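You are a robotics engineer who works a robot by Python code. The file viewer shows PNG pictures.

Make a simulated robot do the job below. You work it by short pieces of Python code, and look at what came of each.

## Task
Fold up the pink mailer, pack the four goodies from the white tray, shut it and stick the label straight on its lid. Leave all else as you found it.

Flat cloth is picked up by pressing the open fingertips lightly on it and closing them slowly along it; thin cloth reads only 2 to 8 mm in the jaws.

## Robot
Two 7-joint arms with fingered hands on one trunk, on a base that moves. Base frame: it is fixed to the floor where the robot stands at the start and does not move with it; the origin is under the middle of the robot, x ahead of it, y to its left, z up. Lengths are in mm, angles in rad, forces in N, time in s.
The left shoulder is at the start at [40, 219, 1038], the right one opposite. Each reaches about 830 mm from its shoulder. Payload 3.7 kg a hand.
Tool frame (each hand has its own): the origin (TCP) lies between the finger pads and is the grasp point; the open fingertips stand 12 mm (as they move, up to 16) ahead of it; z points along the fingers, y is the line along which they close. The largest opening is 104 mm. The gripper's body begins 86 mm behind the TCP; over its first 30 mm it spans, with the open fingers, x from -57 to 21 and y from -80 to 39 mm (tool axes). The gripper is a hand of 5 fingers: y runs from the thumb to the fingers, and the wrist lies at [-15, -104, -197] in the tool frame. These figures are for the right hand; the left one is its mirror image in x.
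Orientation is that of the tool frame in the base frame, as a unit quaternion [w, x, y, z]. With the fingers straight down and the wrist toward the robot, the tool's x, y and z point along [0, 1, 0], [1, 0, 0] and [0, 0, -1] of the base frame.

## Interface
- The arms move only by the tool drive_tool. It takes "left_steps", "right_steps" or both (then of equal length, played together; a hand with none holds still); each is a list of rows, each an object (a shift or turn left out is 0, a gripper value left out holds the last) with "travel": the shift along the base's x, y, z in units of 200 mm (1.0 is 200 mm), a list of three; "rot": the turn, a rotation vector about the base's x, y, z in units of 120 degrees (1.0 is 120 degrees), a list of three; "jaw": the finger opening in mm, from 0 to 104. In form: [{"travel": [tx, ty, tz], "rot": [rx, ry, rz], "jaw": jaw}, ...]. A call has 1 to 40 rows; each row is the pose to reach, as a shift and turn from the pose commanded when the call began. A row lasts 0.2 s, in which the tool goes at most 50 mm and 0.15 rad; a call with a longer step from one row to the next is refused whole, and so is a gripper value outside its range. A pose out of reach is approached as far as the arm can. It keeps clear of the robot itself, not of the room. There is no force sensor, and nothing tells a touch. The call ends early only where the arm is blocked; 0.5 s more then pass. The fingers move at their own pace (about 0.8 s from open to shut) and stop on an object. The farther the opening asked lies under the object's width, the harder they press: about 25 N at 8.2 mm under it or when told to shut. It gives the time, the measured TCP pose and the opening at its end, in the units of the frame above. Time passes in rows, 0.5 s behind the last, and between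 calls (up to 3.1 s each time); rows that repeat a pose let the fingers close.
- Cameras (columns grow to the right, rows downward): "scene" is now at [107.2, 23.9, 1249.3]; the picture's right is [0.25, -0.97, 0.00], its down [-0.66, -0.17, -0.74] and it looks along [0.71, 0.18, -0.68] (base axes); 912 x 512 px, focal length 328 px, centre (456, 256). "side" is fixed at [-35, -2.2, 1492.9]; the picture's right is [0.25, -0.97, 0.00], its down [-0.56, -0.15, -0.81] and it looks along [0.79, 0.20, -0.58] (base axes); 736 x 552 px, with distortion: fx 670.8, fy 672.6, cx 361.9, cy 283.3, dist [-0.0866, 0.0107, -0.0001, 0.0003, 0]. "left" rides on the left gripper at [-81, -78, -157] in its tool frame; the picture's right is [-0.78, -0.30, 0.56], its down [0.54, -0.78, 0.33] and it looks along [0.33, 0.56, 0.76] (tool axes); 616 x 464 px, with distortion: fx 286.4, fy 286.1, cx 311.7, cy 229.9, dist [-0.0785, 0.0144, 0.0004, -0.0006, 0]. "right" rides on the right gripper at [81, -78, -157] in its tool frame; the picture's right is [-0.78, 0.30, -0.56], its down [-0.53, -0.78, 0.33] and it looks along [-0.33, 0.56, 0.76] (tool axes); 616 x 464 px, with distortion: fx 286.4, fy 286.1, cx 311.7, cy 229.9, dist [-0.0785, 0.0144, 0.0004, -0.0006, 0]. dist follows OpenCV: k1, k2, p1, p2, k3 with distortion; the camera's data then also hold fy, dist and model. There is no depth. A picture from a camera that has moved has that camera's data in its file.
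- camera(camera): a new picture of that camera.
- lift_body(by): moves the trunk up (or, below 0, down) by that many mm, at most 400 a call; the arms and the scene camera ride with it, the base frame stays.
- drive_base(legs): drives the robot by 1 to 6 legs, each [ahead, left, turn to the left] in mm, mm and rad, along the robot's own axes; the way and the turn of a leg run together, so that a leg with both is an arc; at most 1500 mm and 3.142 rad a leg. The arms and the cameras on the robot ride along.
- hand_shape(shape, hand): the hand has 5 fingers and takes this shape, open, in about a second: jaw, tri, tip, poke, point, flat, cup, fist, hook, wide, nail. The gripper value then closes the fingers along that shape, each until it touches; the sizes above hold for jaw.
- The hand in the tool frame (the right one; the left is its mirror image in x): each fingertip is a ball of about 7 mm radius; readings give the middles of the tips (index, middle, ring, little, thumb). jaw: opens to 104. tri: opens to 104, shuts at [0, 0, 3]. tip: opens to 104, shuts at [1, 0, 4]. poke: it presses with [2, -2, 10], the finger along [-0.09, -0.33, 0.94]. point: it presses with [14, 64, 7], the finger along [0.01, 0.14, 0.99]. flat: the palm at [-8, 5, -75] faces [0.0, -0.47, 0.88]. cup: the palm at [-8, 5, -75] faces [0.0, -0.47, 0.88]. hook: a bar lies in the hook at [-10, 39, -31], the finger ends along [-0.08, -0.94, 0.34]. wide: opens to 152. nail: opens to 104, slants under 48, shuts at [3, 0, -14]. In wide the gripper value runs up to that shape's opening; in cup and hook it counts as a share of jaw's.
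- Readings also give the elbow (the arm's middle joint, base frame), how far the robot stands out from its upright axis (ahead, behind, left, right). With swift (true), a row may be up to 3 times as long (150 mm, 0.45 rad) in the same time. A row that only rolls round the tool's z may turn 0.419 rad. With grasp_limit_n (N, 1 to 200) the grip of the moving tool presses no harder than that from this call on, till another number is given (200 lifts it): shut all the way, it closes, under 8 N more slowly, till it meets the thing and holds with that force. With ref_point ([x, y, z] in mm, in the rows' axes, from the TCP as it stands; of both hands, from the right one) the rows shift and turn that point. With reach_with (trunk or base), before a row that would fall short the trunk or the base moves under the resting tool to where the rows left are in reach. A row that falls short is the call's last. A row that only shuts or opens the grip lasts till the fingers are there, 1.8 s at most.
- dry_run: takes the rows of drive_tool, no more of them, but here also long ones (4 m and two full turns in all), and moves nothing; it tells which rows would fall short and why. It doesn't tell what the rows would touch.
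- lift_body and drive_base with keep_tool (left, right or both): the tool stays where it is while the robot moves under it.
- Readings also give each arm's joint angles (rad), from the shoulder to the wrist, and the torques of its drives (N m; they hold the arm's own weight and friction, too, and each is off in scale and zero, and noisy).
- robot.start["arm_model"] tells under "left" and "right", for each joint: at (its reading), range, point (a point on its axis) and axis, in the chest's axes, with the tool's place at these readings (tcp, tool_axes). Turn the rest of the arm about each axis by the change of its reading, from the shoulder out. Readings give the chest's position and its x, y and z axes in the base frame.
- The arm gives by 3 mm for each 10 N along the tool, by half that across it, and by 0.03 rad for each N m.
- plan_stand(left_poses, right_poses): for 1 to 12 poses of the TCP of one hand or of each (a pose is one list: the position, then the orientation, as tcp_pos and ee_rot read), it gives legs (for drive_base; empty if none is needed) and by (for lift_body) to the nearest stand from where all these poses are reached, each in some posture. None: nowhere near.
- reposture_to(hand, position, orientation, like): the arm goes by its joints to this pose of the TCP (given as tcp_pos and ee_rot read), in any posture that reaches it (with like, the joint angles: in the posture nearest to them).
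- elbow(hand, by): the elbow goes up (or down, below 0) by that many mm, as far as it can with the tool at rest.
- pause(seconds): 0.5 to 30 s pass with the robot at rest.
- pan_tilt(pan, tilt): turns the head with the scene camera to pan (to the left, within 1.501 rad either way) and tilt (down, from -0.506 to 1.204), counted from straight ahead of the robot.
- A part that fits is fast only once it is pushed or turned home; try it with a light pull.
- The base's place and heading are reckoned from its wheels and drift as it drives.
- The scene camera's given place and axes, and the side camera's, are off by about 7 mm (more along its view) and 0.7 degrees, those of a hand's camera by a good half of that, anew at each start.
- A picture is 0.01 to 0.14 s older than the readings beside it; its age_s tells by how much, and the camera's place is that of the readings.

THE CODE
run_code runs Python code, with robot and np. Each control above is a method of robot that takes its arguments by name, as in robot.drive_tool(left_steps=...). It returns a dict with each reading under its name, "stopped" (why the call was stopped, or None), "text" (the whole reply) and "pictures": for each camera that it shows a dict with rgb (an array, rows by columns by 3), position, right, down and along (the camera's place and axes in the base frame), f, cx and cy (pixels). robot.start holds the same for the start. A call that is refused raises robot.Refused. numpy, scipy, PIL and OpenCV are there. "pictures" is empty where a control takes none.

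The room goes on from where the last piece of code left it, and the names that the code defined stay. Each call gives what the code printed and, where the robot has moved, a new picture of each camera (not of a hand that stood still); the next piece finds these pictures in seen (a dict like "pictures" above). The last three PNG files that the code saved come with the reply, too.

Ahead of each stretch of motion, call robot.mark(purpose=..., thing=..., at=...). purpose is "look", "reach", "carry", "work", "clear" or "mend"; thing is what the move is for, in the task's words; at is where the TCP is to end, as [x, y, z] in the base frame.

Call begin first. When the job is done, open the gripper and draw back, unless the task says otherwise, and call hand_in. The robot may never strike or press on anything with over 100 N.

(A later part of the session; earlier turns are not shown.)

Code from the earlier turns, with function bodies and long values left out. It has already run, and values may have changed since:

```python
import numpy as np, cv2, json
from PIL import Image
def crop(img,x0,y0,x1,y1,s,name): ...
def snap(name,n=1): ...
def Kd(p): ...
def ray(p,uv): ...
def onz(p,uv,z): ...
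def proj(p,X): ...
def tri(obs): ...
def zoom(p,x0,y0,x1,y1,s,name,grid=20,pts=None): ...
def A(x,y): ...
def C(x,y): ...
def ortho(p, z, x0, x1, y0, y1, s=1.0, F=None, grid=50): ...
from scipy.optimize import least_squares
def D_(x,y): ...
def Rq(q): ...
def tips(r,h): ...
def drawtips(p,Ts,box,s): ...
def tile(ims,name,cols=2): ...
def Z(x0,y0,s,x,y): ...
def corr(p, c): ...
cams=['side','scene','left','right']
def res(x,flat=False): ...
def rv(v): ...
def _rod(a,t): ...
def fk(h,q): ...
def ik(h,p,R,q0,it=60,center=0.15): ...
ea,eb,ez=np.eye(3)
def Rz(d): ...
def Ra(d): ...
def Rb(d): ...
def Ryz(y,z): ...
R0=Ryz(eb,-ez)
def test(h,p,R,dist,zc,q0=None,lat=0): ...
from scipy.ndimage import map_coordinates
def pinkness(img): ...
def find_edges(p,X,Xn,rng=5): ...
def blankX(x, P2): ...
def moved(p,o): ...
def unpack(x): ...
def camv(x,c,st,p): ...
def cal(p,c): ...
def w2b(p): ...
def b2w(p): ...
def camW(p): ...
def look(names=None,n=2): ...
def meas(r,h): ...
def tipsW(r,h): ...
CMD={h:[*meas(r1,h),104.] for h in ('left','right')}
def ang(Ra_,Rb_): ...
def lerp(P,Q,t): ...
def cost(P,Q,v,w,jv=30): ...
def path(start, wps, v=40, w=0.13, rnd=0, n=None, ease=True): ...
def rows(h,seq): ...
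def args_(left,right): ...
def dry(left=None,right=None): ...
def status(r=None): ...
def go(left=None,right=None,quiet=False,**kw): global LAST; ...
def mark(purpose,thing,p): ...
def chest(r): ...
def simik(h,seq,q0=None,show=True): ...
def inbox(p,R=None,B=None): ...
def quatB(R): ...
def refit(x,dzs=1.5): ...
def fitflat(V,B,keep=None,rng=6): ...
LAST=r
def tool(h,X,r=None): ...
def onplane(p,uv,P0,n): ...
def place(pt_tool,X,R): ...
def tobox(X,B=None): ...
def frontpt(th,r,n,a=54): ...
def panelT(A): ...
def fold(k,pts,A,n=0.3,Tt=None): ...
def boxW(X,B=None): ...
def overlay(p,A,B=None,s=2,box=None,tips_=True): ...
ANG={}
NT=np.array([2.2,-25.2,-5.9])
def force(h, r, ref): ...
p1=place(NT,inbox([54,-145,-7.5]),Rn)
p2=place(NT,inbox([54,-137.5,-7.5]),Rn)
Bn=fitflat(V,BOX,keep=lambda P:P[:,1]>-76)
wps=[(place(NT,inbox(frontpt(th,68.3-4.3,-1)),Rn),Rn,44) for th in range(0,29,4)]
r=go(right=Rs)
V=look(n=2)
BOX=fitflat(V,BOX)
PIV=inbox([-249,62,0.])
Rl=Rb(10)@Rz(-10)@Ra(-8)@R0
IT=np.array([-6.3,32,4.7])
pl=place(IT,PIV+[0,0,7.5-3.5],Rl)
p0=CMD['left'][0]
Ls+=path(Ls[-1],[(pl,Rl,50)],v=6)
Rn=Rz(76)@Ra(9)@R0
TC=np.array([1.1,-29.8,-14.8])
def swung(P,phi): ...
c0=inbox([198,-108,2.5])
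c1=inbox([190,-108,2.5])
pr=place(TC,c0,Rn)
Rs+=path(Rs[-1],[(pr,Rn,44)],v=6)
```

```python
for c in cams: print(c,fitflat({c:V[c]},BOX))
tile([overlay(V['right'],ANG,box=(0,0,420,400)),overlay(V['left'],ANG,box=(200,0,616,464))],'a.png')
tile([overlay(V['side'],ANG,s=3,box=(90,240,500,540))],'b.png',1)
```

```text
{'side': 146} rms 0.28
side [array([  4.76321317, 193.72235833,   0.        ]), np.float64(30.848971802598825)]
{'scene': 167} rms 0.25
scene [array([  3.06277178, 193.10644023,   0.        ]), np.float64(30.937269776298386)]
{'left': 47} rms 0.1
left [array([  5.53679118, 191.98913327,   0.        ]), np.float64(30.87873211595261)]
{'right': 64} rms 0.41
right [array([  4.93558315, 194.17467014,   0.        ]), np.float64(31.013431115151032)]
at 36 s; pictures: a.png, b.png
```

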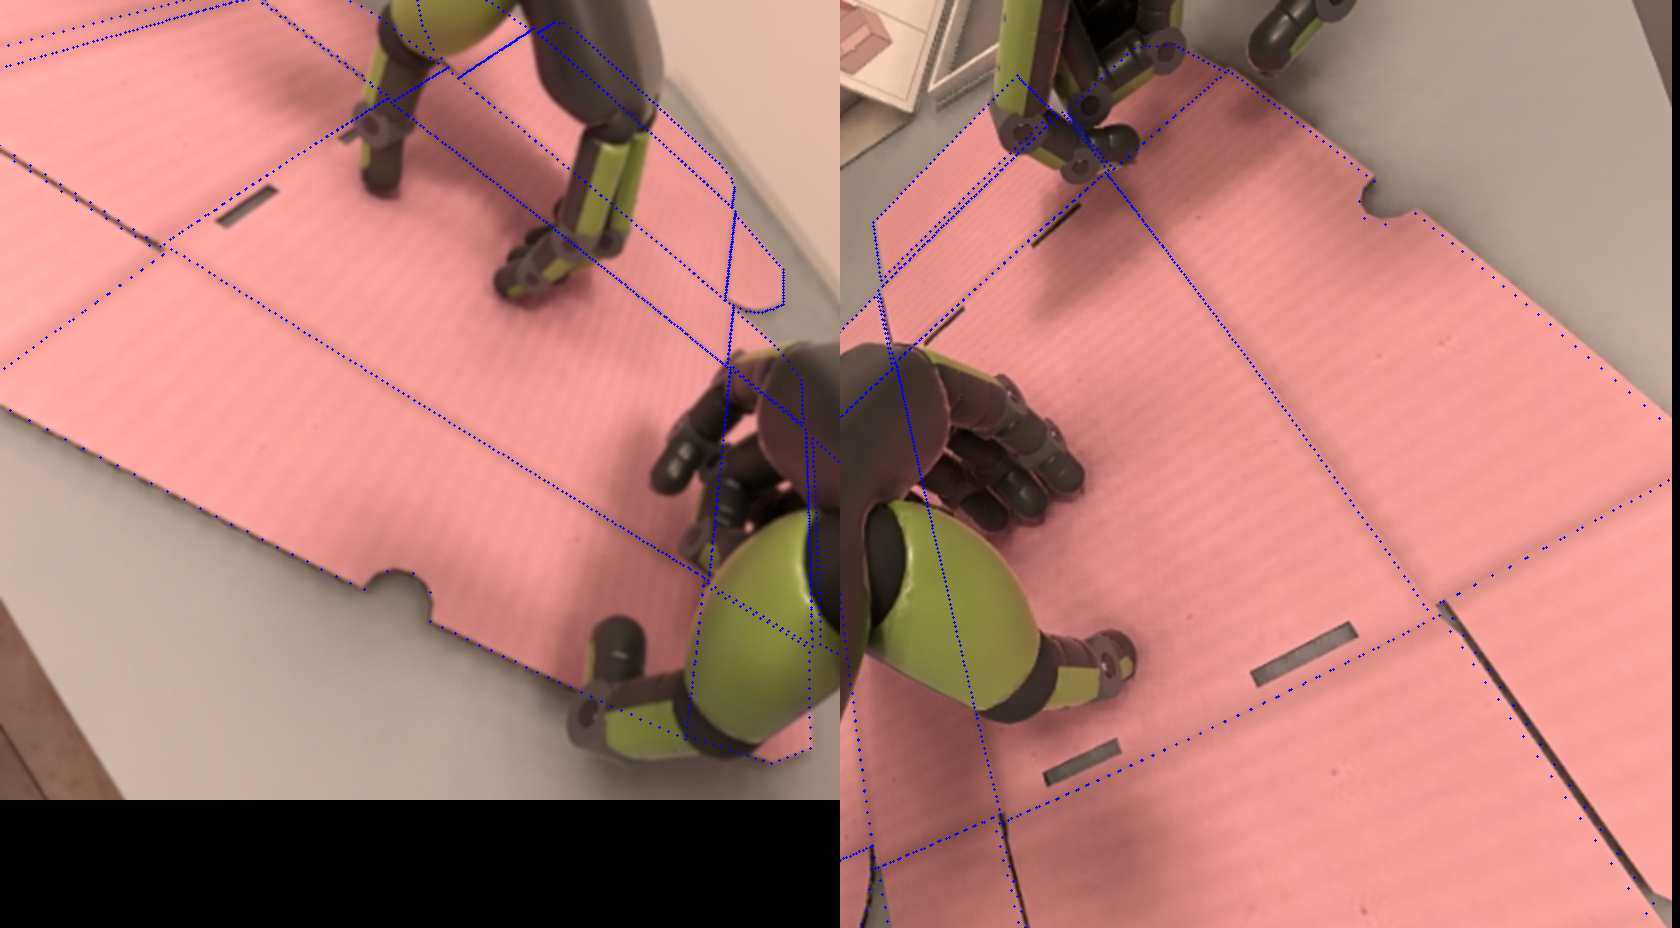

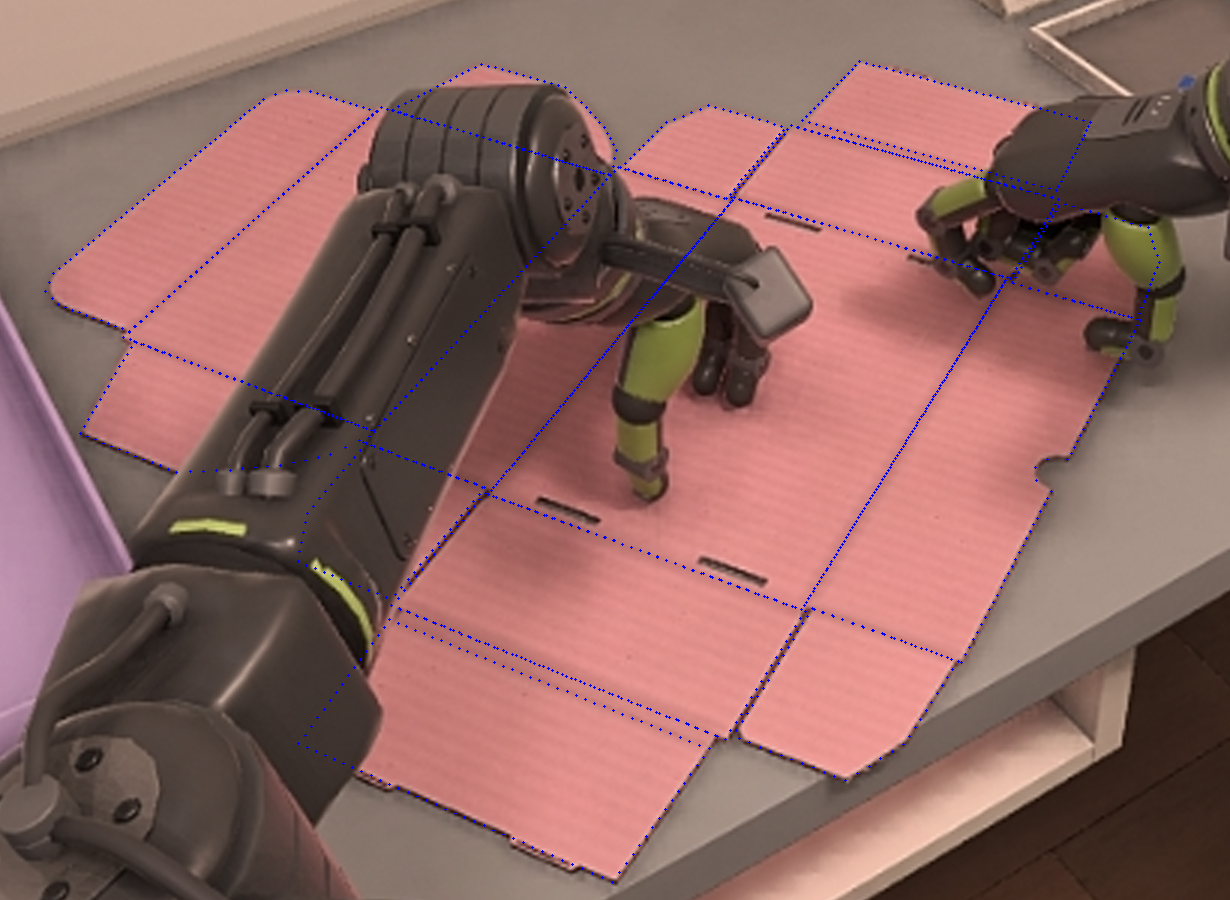

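```python
mark('reach','pink mailer',pr)
r=go(Ls,Rs)
print(tobox(tipsW(r,'left')).round(1),tobox(tipsW(r,'right')).round(1))
```

```text
left p [-253.5   89.5   17.5] err [-2.3  0.   2.5] rot err [ 0.7 -0.2 -0.2] gap 49.3 q [ 1.33  0.94 -1.45  1.89  0.95 -1.31  0.79]
   tips [[-5.5, 31.0, 3.6], [10.9, 32.3, 4.4], [26.1, 32.5, 0.0], [42.4, 35.6, -11.4], [0.3, -32.6, 2.0]] tq [8.82, 1.31, 3.85, 0.25, -0.05, 0.07, -0.03]
right p [199.  211.7  -5.4] err [-0.1  1.   2.1] rot err [-0.  0. -0.] gap 44.3 q [ 1.29  0.53 -1.32  0.7   2.13 -1.2  -1.38]
   tips [[1.3, 28.9, -13.4], [-10.2, -4.0, -46.8], [-24.9, -7.6, -55.6], [-36.6, -7.4, -61.7], [1.1, -29.8, -14.8]] tq [19.77, 1.34, 1.91, 0.78, 0.54, 0.49, -0.05]
t 39.7 stopped None chest [212.8, -247.4, 1150.5]
[[-251.8   63.     8.3]
 [-263.4   74.6   10.1]
 [-273.5   84.6   16.9]
 [-281.1   97.6   30.3]
 [-295.7   18.2   20.6]] [[ 157.   -66.2   12.4]
 [ 191.9  -84.7   40.2]
 [ 205.8  -77.7   48.3]
 [ 214.6  -70.    54.4]
 [ 198.4 -107.1    4.6]]
at 40 s; pictures: scene, right, left, side
```

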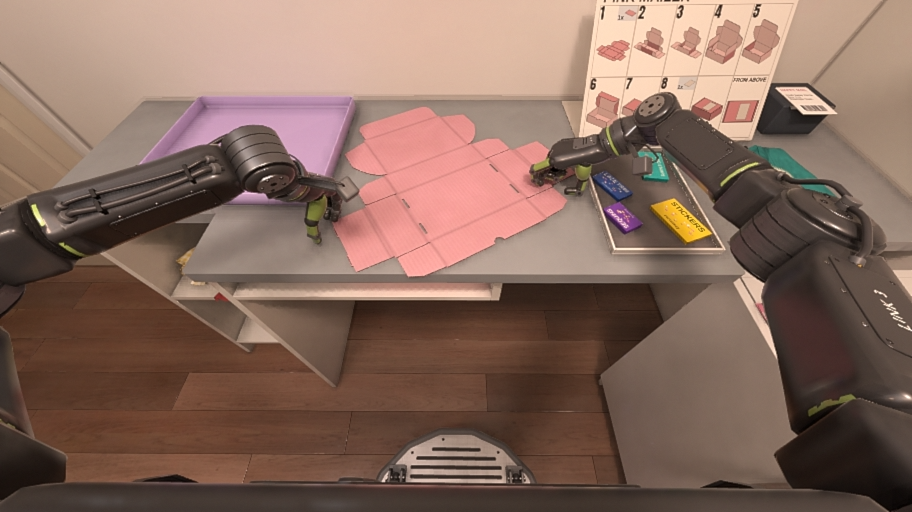

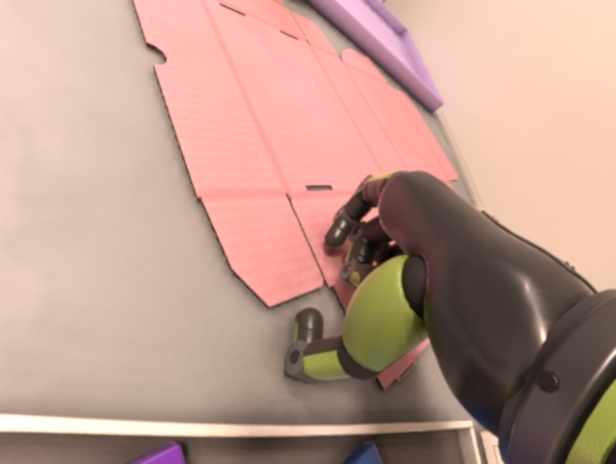

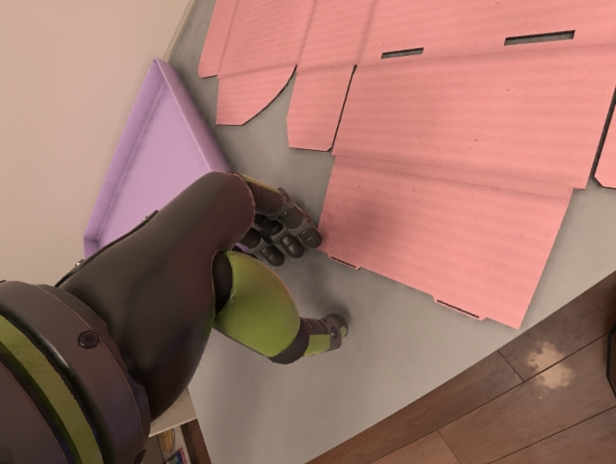

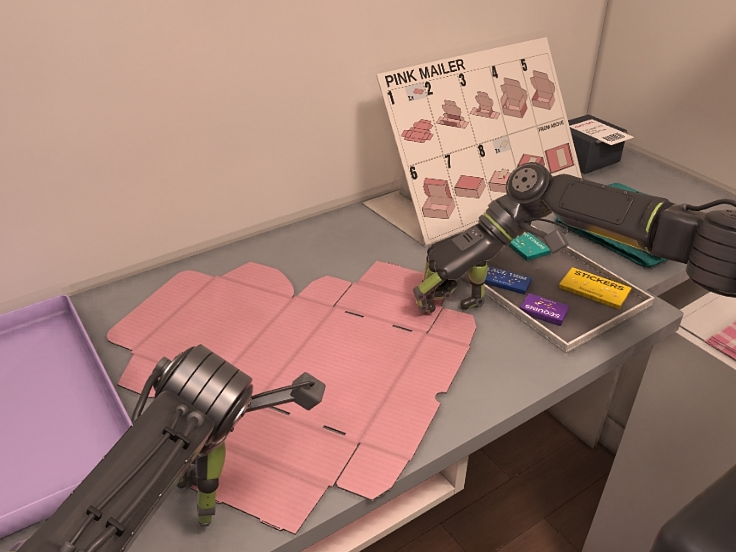

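```python
V=look(n=2)
im=overlay(V['left'],ANG,s=8,box=(260,190,380,290))
X=tipsW(LAST,'left')[0]; 
for z in (X[2],0.3):
    u,v=proj(V['left'],[X[0],X[1],z])[0]; cv2.circle(im,(int((u-260+.5)*8),int((v-190+.5)*8)),5,(0,255,0),-1)
Image.fromarray(im).save('a.png')
print(fitflat({'left':V['left']},BOX))
```

```text
{'left': 76} rms 0.29
[array([  4.2964677 , 194.07142574,   0.        ]), np.float64(30.85485663954353)]
at 40 s; pictures: a.png
```

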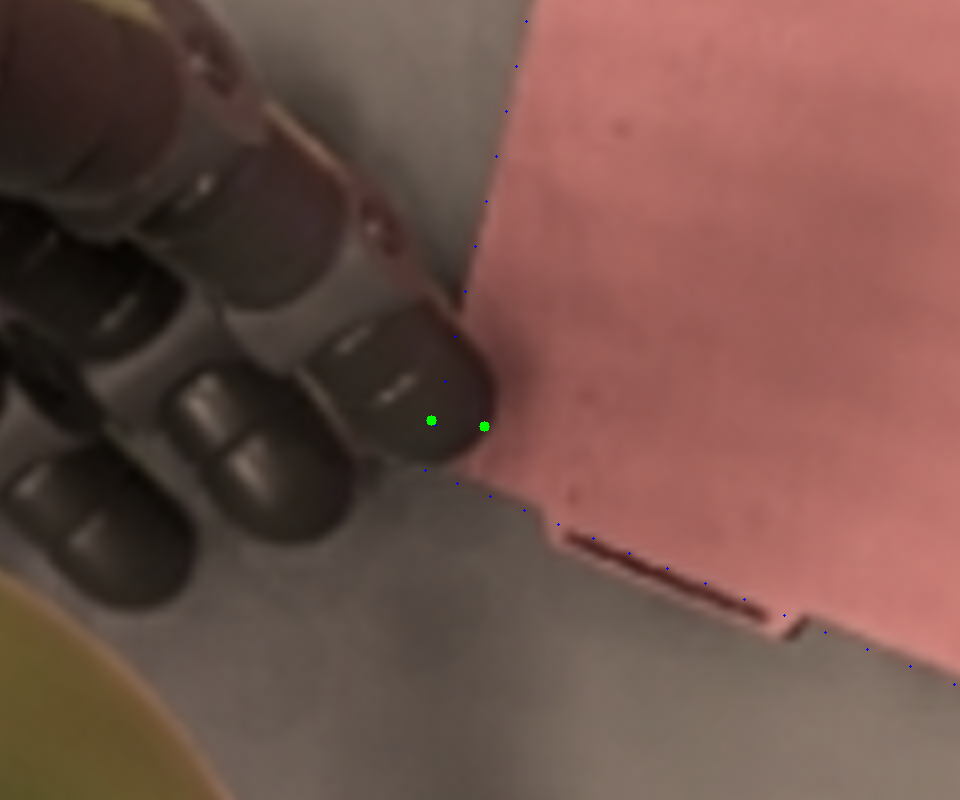

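```python
PIV=inbox([-252,63,0.]); Bs=[BOX[0].copy(),BOX[1]]
c1=inbox([189,-108,2.5])
wps=[(place(TC,swung(c1,phi),Rn),Rn,44) for phi in np.arange(0,12.1,2)]
Rs=path(CMD['right'],wps[:1],v=6)+path(wps[0],wps[1:],v=14)
Ls=path(CMD['left'],[(CMD['left'][0]+[1,0,-1.5],Rl,50)])
mark('carry','pink mailer',wps[-1][0])
r=go(Ls,Rs)
V=look(n=2); Bp=[swung(Bs[0],12),Bs[1]-12]; BOX=fitflat(V,Bp); BOX=fitflat(V,BOX); print(Bp,BOX)
print(tobox(tipsW(r,'left'))[0].round(1),tobox(tipsW(r,'right'))[4].round(1))
```

```text
left p [-251.7   90.1   18.2] err [-1.6  0.6  4.7] rot err [ 0.8 -0.2 -0. ] gap 49.9 q [ 1.35  0.94 -1.48  1.89  0.95 -1.3   0.8 ]
   tips [[-5.4, 32.1, 4.1], [10.9, 32.3, 4.4], [26.1, 32.5, 0.0], [42.4, 35.6, -11.4], [-0.6, -32.8, 2.5]] tq [7.43, -0.28, 2.74, -0.31, 0.16, 0.28, -0.02]
right p [199.8 108.3  -4.4] err [2.2 0.8 3.1] rot err [ 0.4 -0.1  0. ] gap 43.9 q [ 1.22  0.92 -1.39  1.43  2.08 -0.96 -1.1 ]
   tips [[1.3, 28.9, -13.4], [-10.2, -4.0, -46.8], [-24.9, -7.6, -55.6], [-36.6, -7.4, -61.7], [1.1, -29.8, -14.8]] tq [13.12, 1.91, 2.65, 1.64, 1.16, 0.13, 0.19]
t 42.3 stopped None chest [212.4, -250.7, 1147.5]
{'side': 159, 'scene': 178, 'left': 66, 'right': 104} rms 0.49
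{'side': 159, 'scene': 178, 'left': 66, 'right': 104} rms 0.49
[array([ 14.43349363, 139.94480901,   0.        ]), np.float64(18.829347598410465)] [array([ 15.1825078 , 141.73425556,   0.        ]), np.float64(18.50692216603398)]
[-251.3   61.2    8.4] [ 190.7 -108.3    5.5]
at 42 s; pictures: scene, right, side
```

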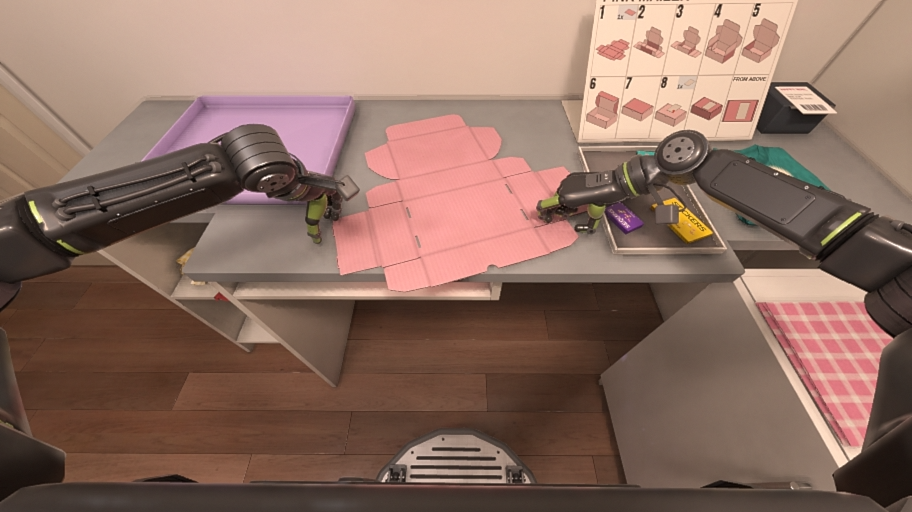

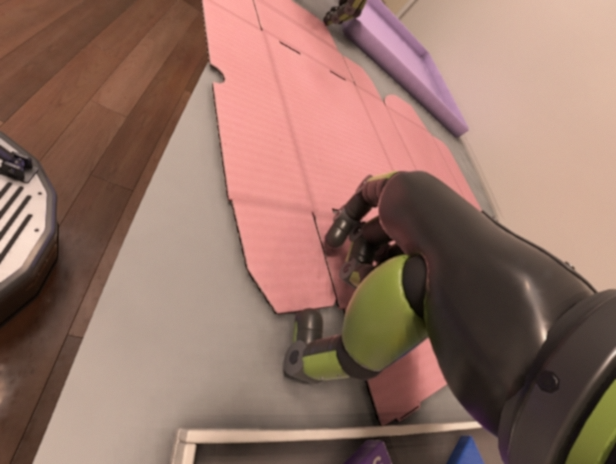

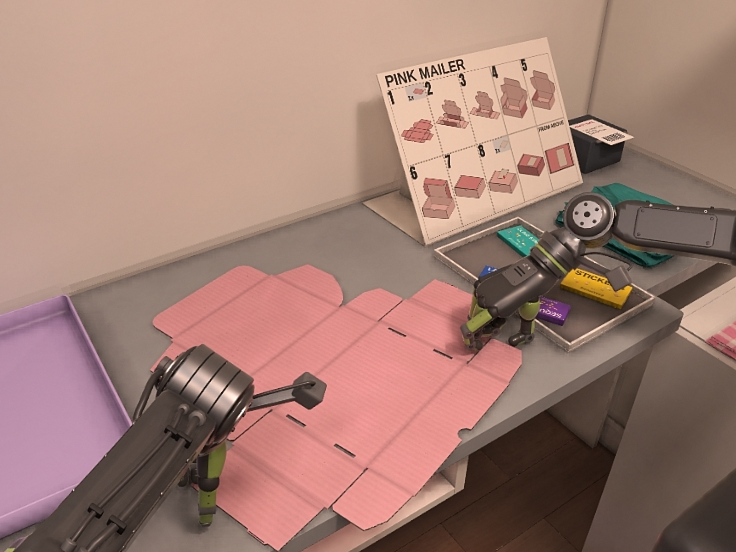

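```python
Bs2=[BOX[0].copy(),BOX[1]]
PIV=inbox([-251.5,62,0.]); c1=inbox([189,-108,2.5])
wps=[]
for phi in np.linspace(0,22,12)[1:]:
    R=Rz(76)@Ra(np.interp(phi,[0,9,14],[9,9,14]))@R0
    wps.append((place(TC,swung(c1,phi)-[0,0,np.interp(phi,[15,18],[0,1.5])],R),R,44))
Rs=path(CMD['right'],wps,v=18)
mark('carry','pink mailer',wps[-1][0])
r=go(right=Rs)
V=look(n=2); Bp=[swung(Bs2[0],22),Bs2[1]-22]; BOX=fitflat(V,Bp,keep=lambda P:P[:,1]>-76); BOX=fitflat(V,BOX,keep=lambda P:P[:,1]>-76); print(Bp,BOX)
print(tobox(tipsW(r,'left'))[0].round(1),tobox(tipsW(r,'right'))[4].round(1))
tile([overlay(V['side'],ANG,s=2,box=(150,240,600,552)),overlay(V['scene'],ANG,s=3,box=(300,140,600,340))],'a.png')
```

```text
left p [-250.3   89.9   17.9] err [-0.1  0.5  4.4] rot err [ 1.  -0.2 -0.2] gap 50.5 q [ 1.35  0.94 -1.48  1.89  0.95 -1.3   0.8 ]
   tips [[-6.1, 32.5, 3.7], [10.9, 32.3, 4.4], [26.1, 32.5, 0.0], [42.4, 35.6, -11.4], [-0.6, -32.8, 2.5]] tq [7.36, 0.52, 2.4, -0.38, 0.39, -0.39, -0.1]
right p [155.7 -67.7  -3.8] err [ 0.6 -0.8  2.4] rot err [-0.1  0.4  0. ] gap 44.0 q [ 1.05  1.3  -1.45  2.17  1.87 -0.58 -0.83]
   tips [[1.3, 28.9, -13.4], [-10.2, -4.0, -46.8], [-24.9, -7.6, -55.6], [-36.6, -7.4, -61.7], [1.1, -29.8, -14.8]] tq [9.58, 3.62, 3.67, 1.96, 0.83, 1.05, -0.01]
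t 45.2 stopped None chest [212.8, -250.7, 1149.8]
{'side': 109, 'scene': 137, 'left': 53, 'right': 35} rms 0.52
{'side': 109, 'scene': 137, 'left': 53, 'right': 35} rms 0.52
[array([ 4.26398157, 43.48881607,  0.        ]), np.float64(-3.4930778339660193)] [array([ 5.39453428, 46.53632955,  0.        ]), np.float64(-3.2999793929730012)]
[-249.4   59.4    8.4] [ 188.4 -112.5    3.2]
at 45 s; pictures: scene, right, side, a.png
```

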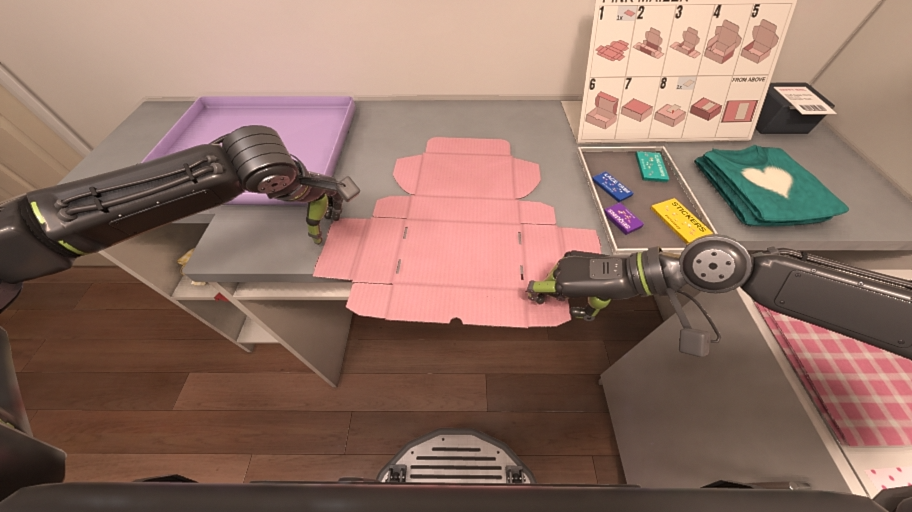

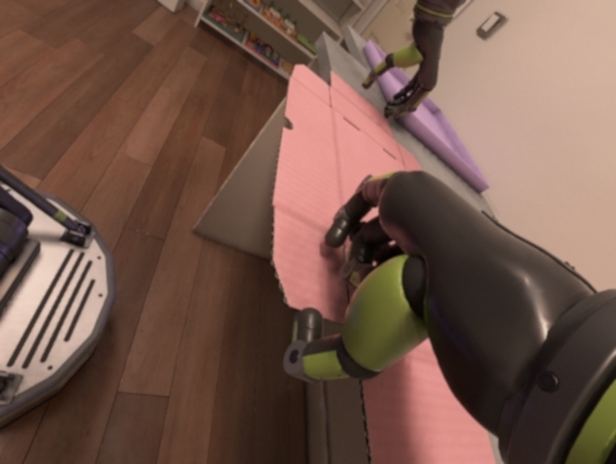

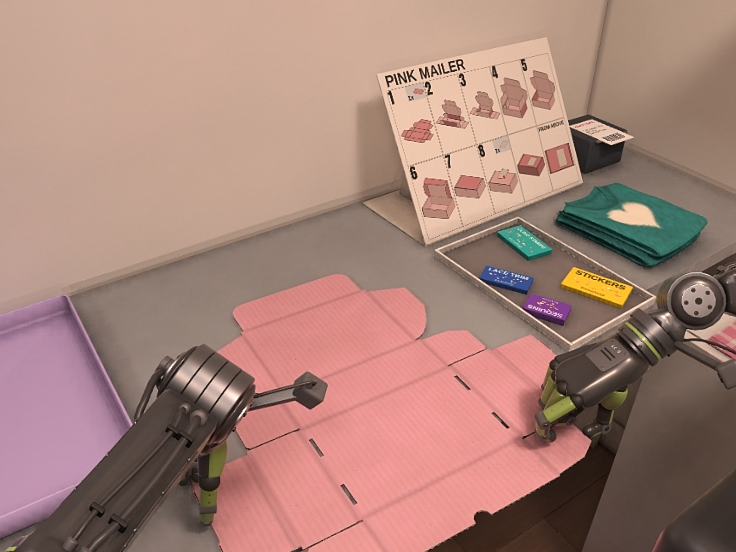

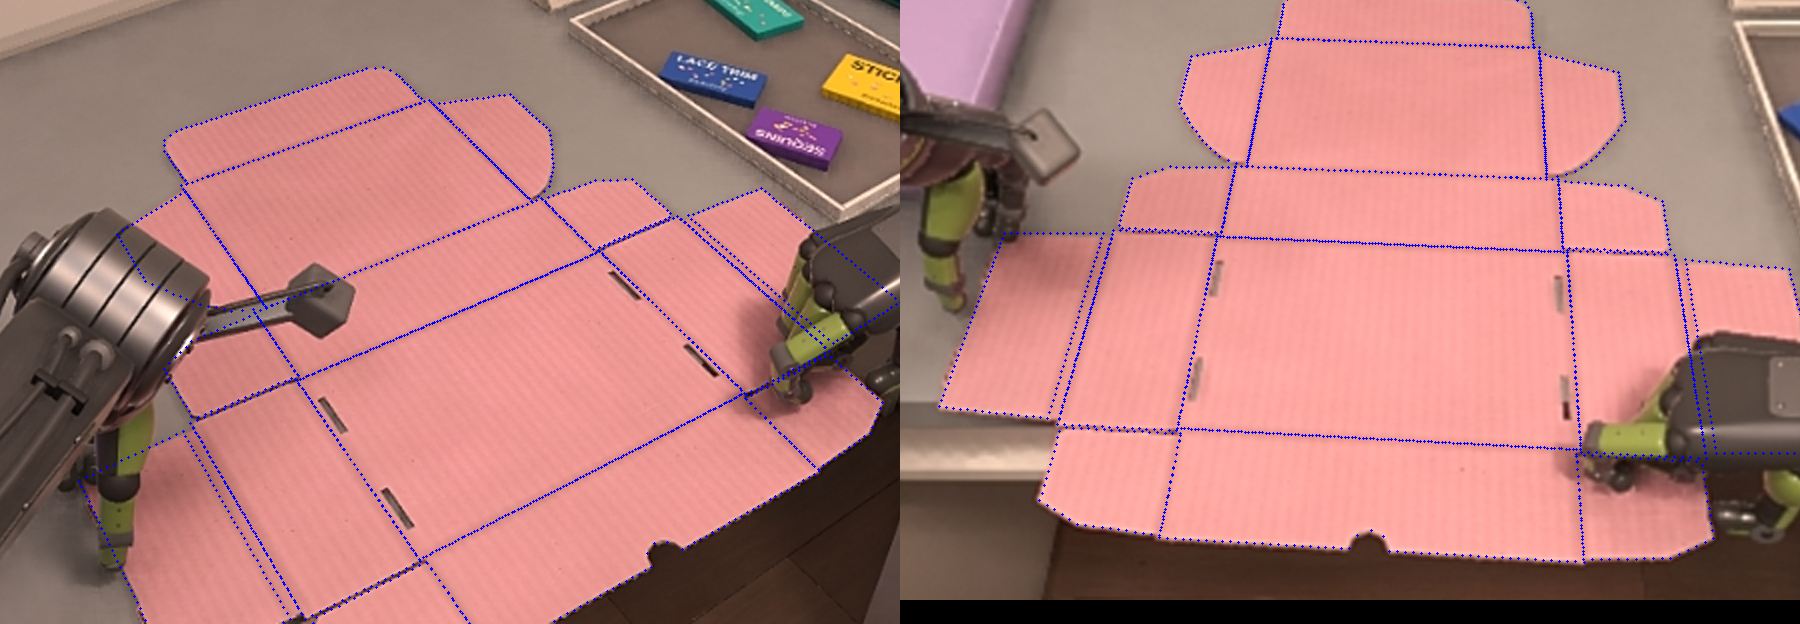

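```python
IT=np.array([-6,32.3,4.])
h0=place(IT,inbox([-205,86,3.5]),Rl); h1=h0+[0,-27.5,0]
p0=CMD['left'][0]
Ls=path(CMD['left'],[(p0+[0,0,22],Rl,50),(h0+[0,0,22],Rl,50),(h0,Rl,50,8)],v=20,rnd=1)
Ls+=path(Ls[-1],[(h1,Rl,50)],v=7)
pR,RR,_=CMD['right']
Rs=path(CMD['right'],[(pR+[22,0,8],RR,44),(pR+[50,40,80],RR,50),(np.array([225,60,125.]),Rb(30)@Rz(60)@R0,60)],v=30,rnd=2)
mark('carry','pink mailer',h1)
r=go(Ls,Rs)
V=look(n=2); Bp=[np.array([5,40,0.]),0.]; BOX=fitflat(V,Bp,keep=lambda P:P[:,1]>-76,rng=8); BOX=fitflat(V,BOX,keep=lambda P:P[:,1]>-76); print(BOX)
print(tobox(tipsW(r,'left'))[0].round(1))
```

```text
left p [-204.9   88.9   16.1] err [-0.9  2.1  2.3] rot err [ 0.4 -0.  -0.2] gap 50.2 q [ 1.36  0.83 -1.49  1.9   0.93 -1.37  0.91]
   tips [[-6.8, 31.8, 3.4], [10.9, 32.3, 4.4], [26.1, 32.5, 0.0], [42.4, 35.6, -11.4], [-0.6, -32.8, 2.5]] tq [10.76, 0.62, 4.95, 0.34, 0.05, -0.19, 0.01]
right p [226.3  61.4 122.9] err [ 1.3  1.4 -2.1] rot err [-0.2 -0.  -0.1] gap 60.2 q [ 1.24  1.25 -1.28  1.67  2.46 -0.9  -0.91]
   tips [[-0.9, 36.5, -4.7], [-10.2, -4.0, -46.8], [-24.9, -7.6, -55.6], [-36.6, -7.4, -61.7], [-0.3, -37.9, -6.7]] tq [13.32, 3.87, 3.83, 0.63, 1.08, 0.67, 0.03]
t 48.1 stopped None chest [214.6, -249.1, 1146.5]
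{'side': 104, 'scene': 147, 'left': 48, 'right': 87} rms 0.4
{'side': 104, 'scene': 147, 'left': 48, 'right': 87} rms 0.4
[array([ 8.07524592, 41.69684104,  0.        ]), np.float64(-1.3495829969859894)]
[-204.1   71.8    6.5]
at 48 s; pictures: scene, right, left, side
```

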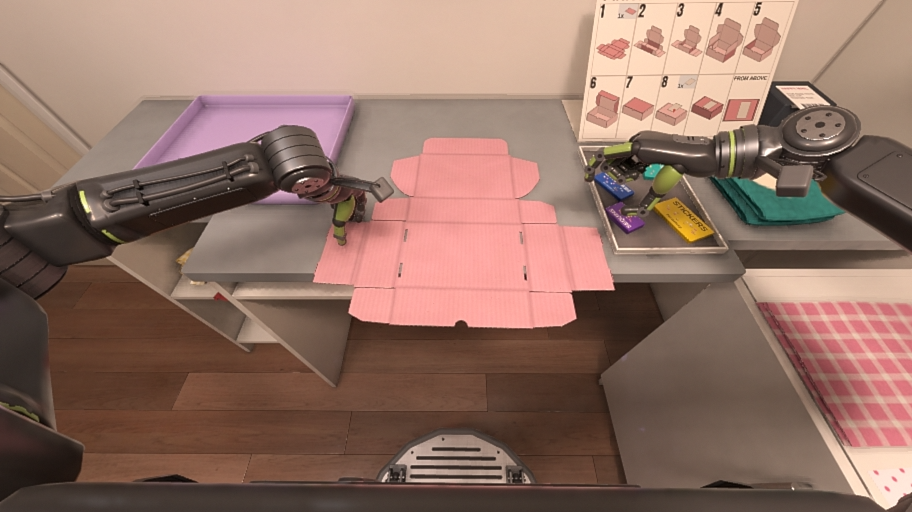

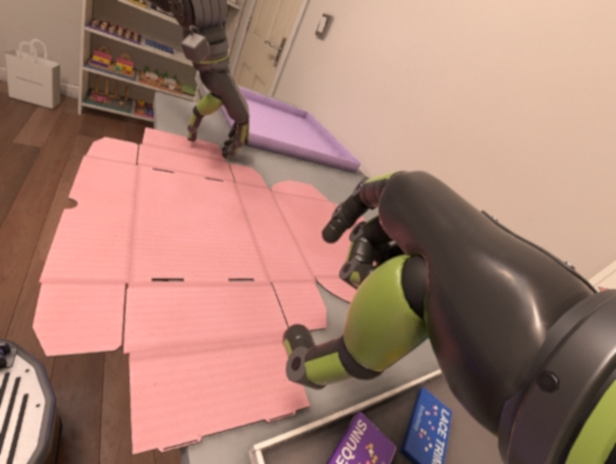

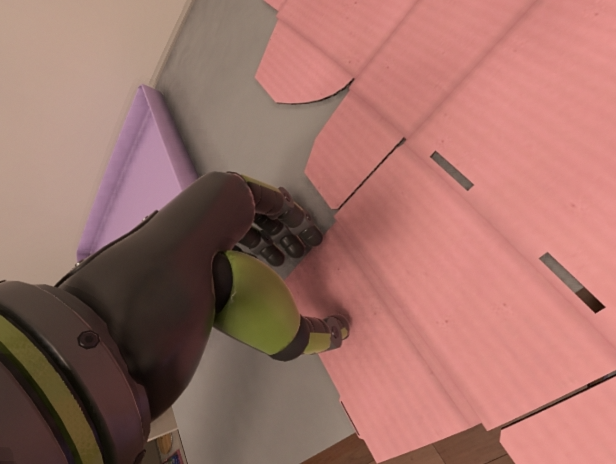

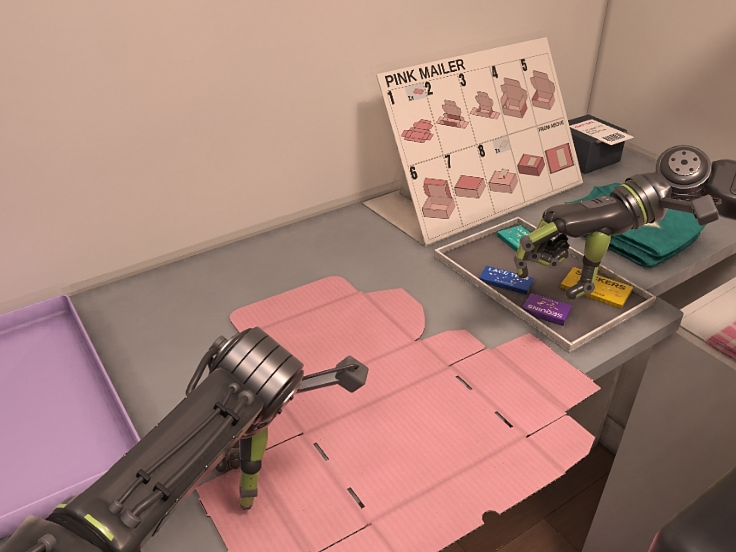

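```python
pl,Rl=inbox([-50.5,-32.5,7],Rz(-50)@R0)
p0=CMD['left'][0]
Ls=path(CMD['left'],[(p0+[0,4,30],CMD['left'][1],55),(pl+[-10,10,40],Rl,84),(pl+[0,0,10],Rl,84,20)],rnd=2)
Ls+=path(Ls[-1],[(pl,Rl,84)],v=5)
mark('reach','lid of the mailer',[215,215,125])
r=robot.hand_shape(shape='jaw',hand='right'); LAST=r; CMD['right'][2]=104.
RLID=lambda th,pitch=0: Ra(th)@Rb(-pitch)@Ryz(-ez,-ea)
Rs=path(CMD['right'],[(np.array([215,215,125.]),RLID(25,10),60)])
dry(Ls,Rs); o=simik('right',Rs)
r=go(Ls,Rs)
print(tobox(tipsW(r,'left')).round(1))
```

```text
19 rows: every row is in reach
left fingertips at the last pose, as now bent (base frame): [[496.0, 80.0, 865.0], [497.0, 97.0, 865.0], [499.0, 113.0, 869.0], [502.0, 129.0, 881.0], [432.0, 90.0, 866.0]]
right fingertips at the last pose, as now bent (base frame): [[820.0, 84.0, 940.0], [808.0, 73.0, 934.0], [798.0, 60.0, 929.0], [798.0, 36.0, 929.0], [770.0, 58.0, 1041.0]]
right max err 0.0 0.000 min margin 0.45 at row 0 [ 1.19  1.23 -1.21  1.67  2.41 -0.9  -0.82] end [ 1.16  0.77 -0.9   1.09  1.83 -1.26  1.53]
left p [-43.4   8.1  12. ] err [-0.2 -2.3  5. ] rot err [ 0.7 -0.4  0.1] gap 83.0 q [ 1.25  0.72 -1.48  2.08  0.97 -1.    0.55]
   tips [[-5.9, 48.7, 4.0], [11.0, 48.5, 3.5], [27.0, 49.2, 0.1], [42.6, 50.7, -15.1], [0.5, -50.9, 3.4]] tq [9.03, 0.56, 3.48, -0.15, -0.32, 0.1, 0.02]
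right p [216.4 216.7 125.1] err [1.4 1.7 0.1] rot err [-0.3  0.1 -0.3] gap 59.6 q [ 1.59  0.84 -1.76  1.07  2.46 -0.99  1.32]
   tips [[5.7, 37.3, 5.0], [-11.1, 37.1, 4.2], [-27.3, 37.6, -0.2], [-43.4, 39.6, -11.8], [0.7, -36.7, 2.5]] tq [18.44, -0.33, 3.45, 0.19, 1.02, 0.7, -0.09]
t 53.3 stopped None chest [212.0, -249.2, 1150.4]
[[ -9.6  -7.9   8.6]
 [-20.6   4.9   9.2]
 [-30.4  17.6  12.6]
 [-39.4  30.3  27.9]
 [-89.9 -67.1   8. ]]
at 53 s; pictures: scene, right, left, side
```

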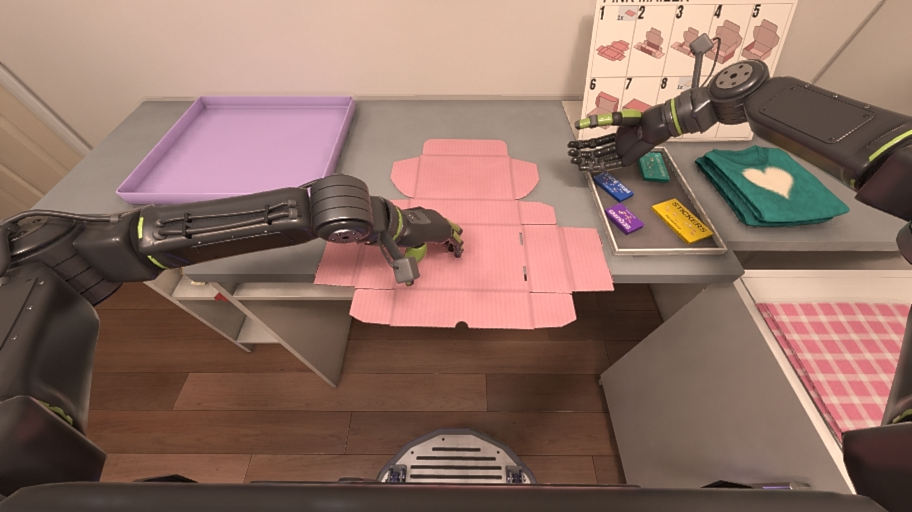

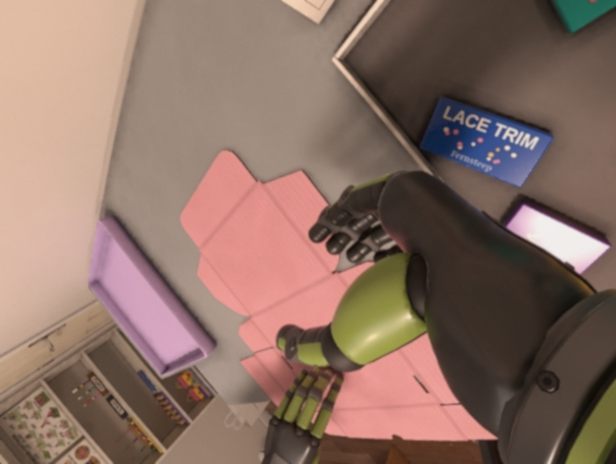

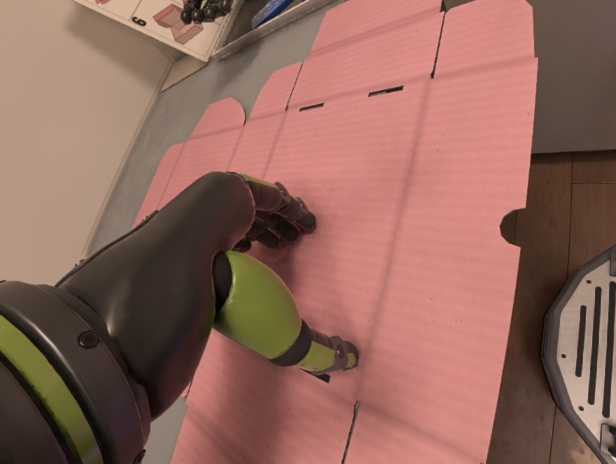

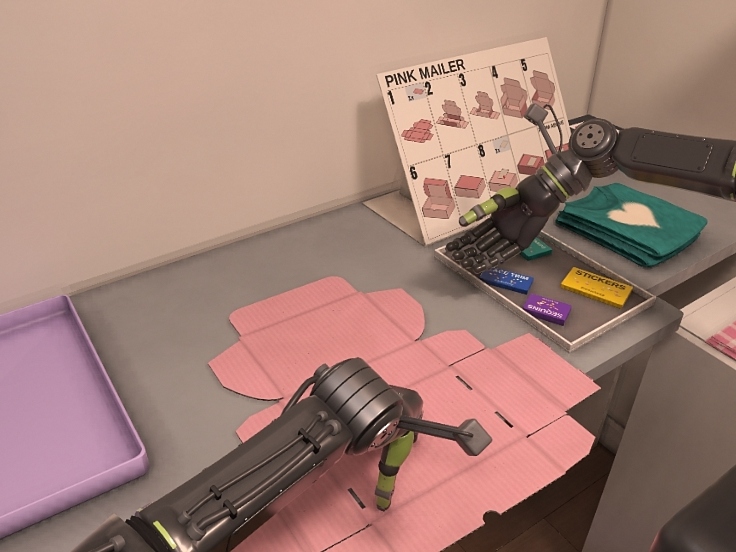

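```python
HOLD0=[CMD['left'][0].copy(),CMD['left'][1].copy(),84]
EDGE=np.array([0,0,-2.])
def tilted(t): return (EDGE+Ra(t)@(HOLD0[0]-EDGE),Ra(t)@HOLD0[1],84)
Ls=path(CMD['left'],[tilted(t) for t in np.arange(5,25.1,5)],w=.07)
dry(Ls)
mark('work','pink mailer',Ls[-1][0])
r=go(Ls)
```

```text
8 rows: every row is in reach
left fingertips at the last pose, as now bent (base frame): [[509.0, 75.0, 880.0], [509.0, 91.0, 885.0], [509.0, 105.0, 895.0], [505.0, 115.0, 914.0], [414.0, 90.0, 857.0]]
left p [-41.6   2.3  14.9] err [ 1.5 -3.3  4.4] rot err [ 0.  -0.  -0.1] gap 82.0 q [ 1.06  0.75 -1.5   2.32  0.25 -1.08  0.73]
   tips [[-6.7, 46.7, 3.6], [11.1, 50.0, 4.5], [27.0, 49.2, 0.1], [42.6, 50.7, -15.1], [0.9, -46.0, 2.8]] tq [7.68, 2.31, 3.04, 0.46, -0.27, -0.26, 0.01]
right p [217.3 214.6 125.7] err [ 2.3 -0.4  0.7] rot err [-0.2  0.1 -0.2] gap 59.6 q [ 1.59  0.84 -1.76  1.07  2.46 -0.99  1.32]
   tips [[5.7, 37.3, 5.0], [-11.1, 37.1, 4.2], [-27.3, 37.6, -0.2], [-43.4, 39.6, -11.8], [0.7, -36.7, 2.5]] tq [19.23, 0.33, 3.25, -0.18, 0.93, 0.6, -0.03]
t 55.4 stopped None chest [214.0, -249.4, 1150.0]
at 55 s; pictures: scene, left, side
```

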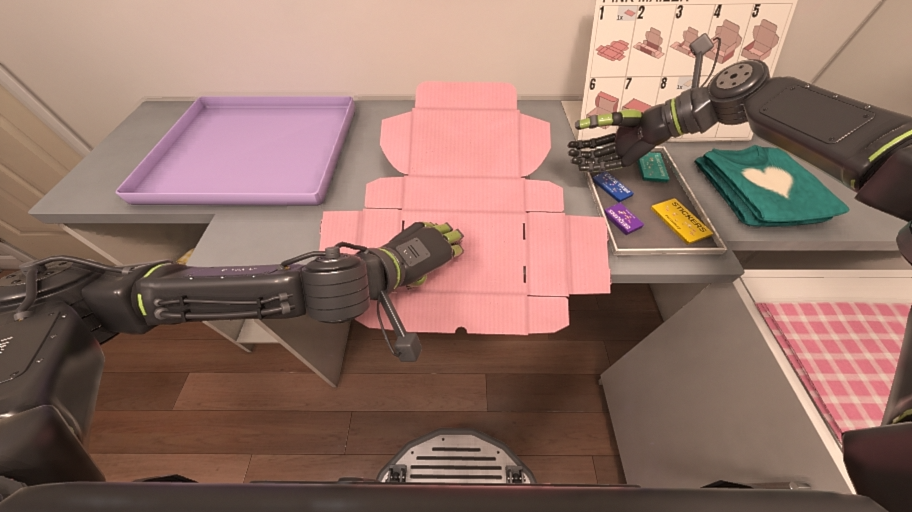

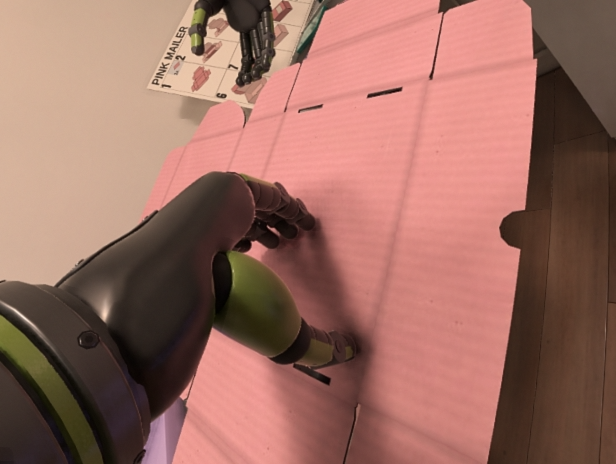

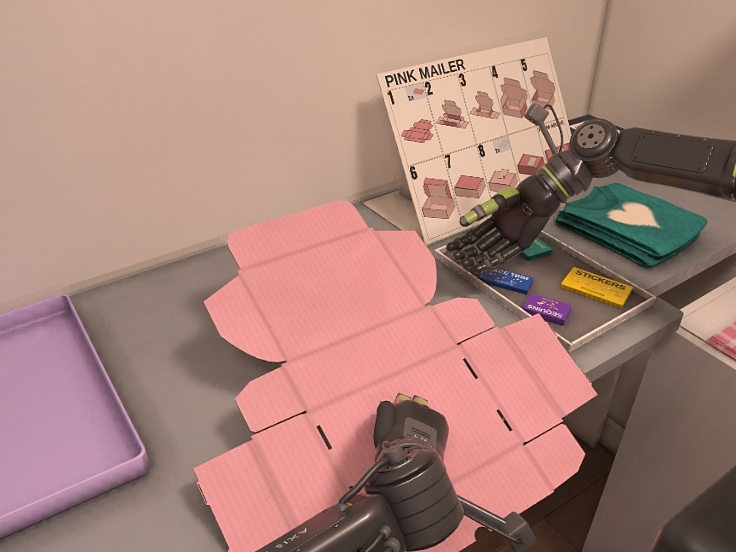

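```python
def boxW(X,B=None):
    B=B or BOX; P=np.array(X,float)@Rz(B[1]).T+[B[0][0],B[0][1],0]
    if len(B)>2 and B[2]: P=(P-EDGE)@Ra(B[2]).T+EDGE
    return P
# free edges, by panel
FE=[]
def addedge(k,a,b,sg=1):
    a=np.array(a,float)*[sg,1];b=np.array(b,float)*[sg,1];L=np.linalg.norm(b-a);t=(b-a)/L;n=np.array([t[1],-t[0]])*sg
    for s in np.arange(5,L-4,5): FE.append((k,a+t*s,n))
for S,sg in (('R',1),('L',-1)):
    for k,a,b in [('front',(12,-142),(112,-142)),('eF'+S,(112.5,-140.4),(158,-137)),('eF'+S,(158,-137),(182,-124)),('eF'+S,(182,-124),(182,-80)),('in'+S,(191,-72),(256.2,-68)),('in'+S,(256.2,-22),(256.2,22)),('in'+S,(256.2,67.5),(191,71.3)),('eB'+S,(182,80),(182,124)),('eB'+S,(181.6,123.4),(158,136.2)),('eB'+S,(158,136.3),(112.5,138.8)),('dust'+S,(140,165),(152,183)),('dust'+S,(152,183),(163,203)),('dust'+S,(163,203),(163,258)),('dust'+S,(163,259),(105,278)),('tuck',(100,286),(100,328)),('tuck',(83,347),(0,347))]: addedge(k,a,b,sg)
FK_=np.array([f[0] for f in FE]);FP=np.array([f[1] for f in FE]);FN=np.array([f[2] for f in FE])
def edgepts(A,B,idx=None,off=0):
    Tt=panelT(A); X=np.zeros((len(FP),3))
    for k in set(FK_): m=FK_==k; X[m]=fold(k,FP[m]+FN[m]*off,A,n=-.2,Tt=Tt)
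    return boxW(X,B)
def find2(p,X,X2,rng):
    c=(X-p['position'])@np.array([p['right'],p['down'],p['along']]).T; ok=(c[:,2]>20)&(np.hypot(c[:,0],c[:,1])<1.6*c[:,2])
    uv=proj(p,X); o=proj(p,X2)-uv
    t=np.gradient(uv,axis=0); f=np.r_[uv[1:]-uv[:-1],[[1e3,0]]]; b=np.r_[[[1e3,0]],uv[1:]-uv[:-1]]
    same=np.r_[(np.abs(FN[1:]-FN[:-1]).sum(1)<1e-6)&(FK_[1:]==FK_[:-1]),False]; t=np.where(same[:,None],f,b)
    t/=np.linalg.norm(t,axis=1)[:,None]+1e-9; n=np.c_[t[:,1],-t[:,0]]; d=(o*n).sum(1); n*=np.sign(d)[:,None]; ok&=np.abs(d)>.1
    f_=p['rgb'].astype(np.float32); pk=200*(f_[...,0]-f_[...,1])/(f_[...,0]+25); H,W=pk.shape
    ss=np.arange(-rng-2.5,rng+2.51,.25); out=[]
    for k in np.where(ok)[0]:
        if not(rng+4<uv[k,0]<W-rng-4 and rng+4<uv[k,1]<H-rng-4): continue
        q=uv[k]+ss[:,None]*n[k]; v=map_coordinates(pk,[q[:,1],q[:,0]],order=1); a=v[:5].mean();b=v[-5:].mean()
        if a<52 or b>a-28 or b<2: continue
        m=(a+b)/2; c=np.where((v[:-1]>=m)&(v[1:]<m))[0]
        if len(c)!=1: continue
        c=c[0]; s=ss[c]+.25*(v[c]-m)/(v[c]-v[c+1]); out.append((k,*(uv[k]+s*n[k]),*n[k]))
    return np.array(out).reshape(-1,5)
def fitstate(V,A,B,free,pts=(),rngs=(8,4,2.5),edges=True,skip=()):
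    # free: names of crease angles, and 'x','y','yaw','tilt'; pts: (camera,panel,flat xy,pixel)
    B=list(B)+[0.]*(3-len(B)); pose=dict(x=B[0][0],y=B[0][1],yaw=B[1],tilt=B[2])
    x0=np.array([pose[k] if k in pose else A.get(k,0.) for k in free],float); x=x0.copy()
    def un(x):
        d=dict(zip(free,x)); q={**pose,**{k:v for k,v in d.items() if k in pose}}
        return {**A,**{k:float(v) for k,v in d.items() if k not in pose}},[np.array([q['x'],q['y'],0]),float(q['yaw']),float(q['tilt'])]
    def rp(x):
        A_,B_=un(x); Tt=panelT(A_)
        return np.array([proj(V[c],boxW(fold(k,xy,A_,n=-.5,Tt=Tt),B_))[0]-uv for c,k,xy,uv in pts]).ravel()
    if len(pts): x=least_squares(lambda x:np.r_[rp(x),(x-x0)/30],x).x
    E={}
    for rng in (rngs if edges else ()):
        A_,B_=un(x); X=edgepts(A_,B_);X2=edgepts(A_,B_,off=1); E={c:find2(V[c],X,X2,rng) for c in V}
        E={c:e[~np.isin(FK_[e[:,0].astype(int)],list(skip))] for c,e in E.items()}
        def res(x):
            X=edgepts(*un(x)); return np.concatenate([((proj(V[c],X[e[:,0].astype(int)])-e[:,1:3])*e[:,3:5]).sum(1)*(.6 if c in('left','right') else 1) for c,e in E.items() if len(e)]+[rp(x)*2,(x-x0)/30])
        x=least_squares(res,x,loss='soft_l1',f_scale=.6).x
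    A_,B_=un(x)
    cnt={}
    for e in E.values():
        for k in FK_[e[:,0].astype(int)]: cnt[str(k)]=cnt.get(str(k),0)+1
    print('fit',{k:round(float(v),1) for k,v in zip(free,x)},cnt,'pts',rp(x).round(1) if len(pts) else '')
    return A_,B_
def show(V,A,B,name='a.png',names=('side','scene','left','right')):
    bx={'side':(130,90,610,552),'scene':(290,30,620,350),'left':(0,0,616,464),'right':(0,0,616,464)}; sc={'side':1.7,'scene':2.45,'left':1.4,'right':1.4}
    tile([overlay(V[c],A,B,s=sc[c],box=bx[c]) for c in names],name)
V=look(n=2)
ANG,Bt=fitstate(V,{'back':-3.,'lid':-1.},[BOX[0],BOX[1],25.],['x','y','yaw','tilt','back','lid','tuck','front'],rngs=(12,8,4,2.5))
show(V,ANG,Bt)
```

```text
fit {'x': 7.8, 'y': 41.0, 'yaw': -1.3, 'tilt': 25.5, 'back': -1.5, 'lid': -1.3, 'tuck': -0.4, 'front': 12.3} {'front': 12, 'eFR': 12, 'inR': 50, 'eBR': 46, 'dustR': 78, 'tuck': 119, 'inL': 43, 'eBL': 45, 'dustL': 54, 'eFL': 2} pts
at 55 s; pictures: a.png
```

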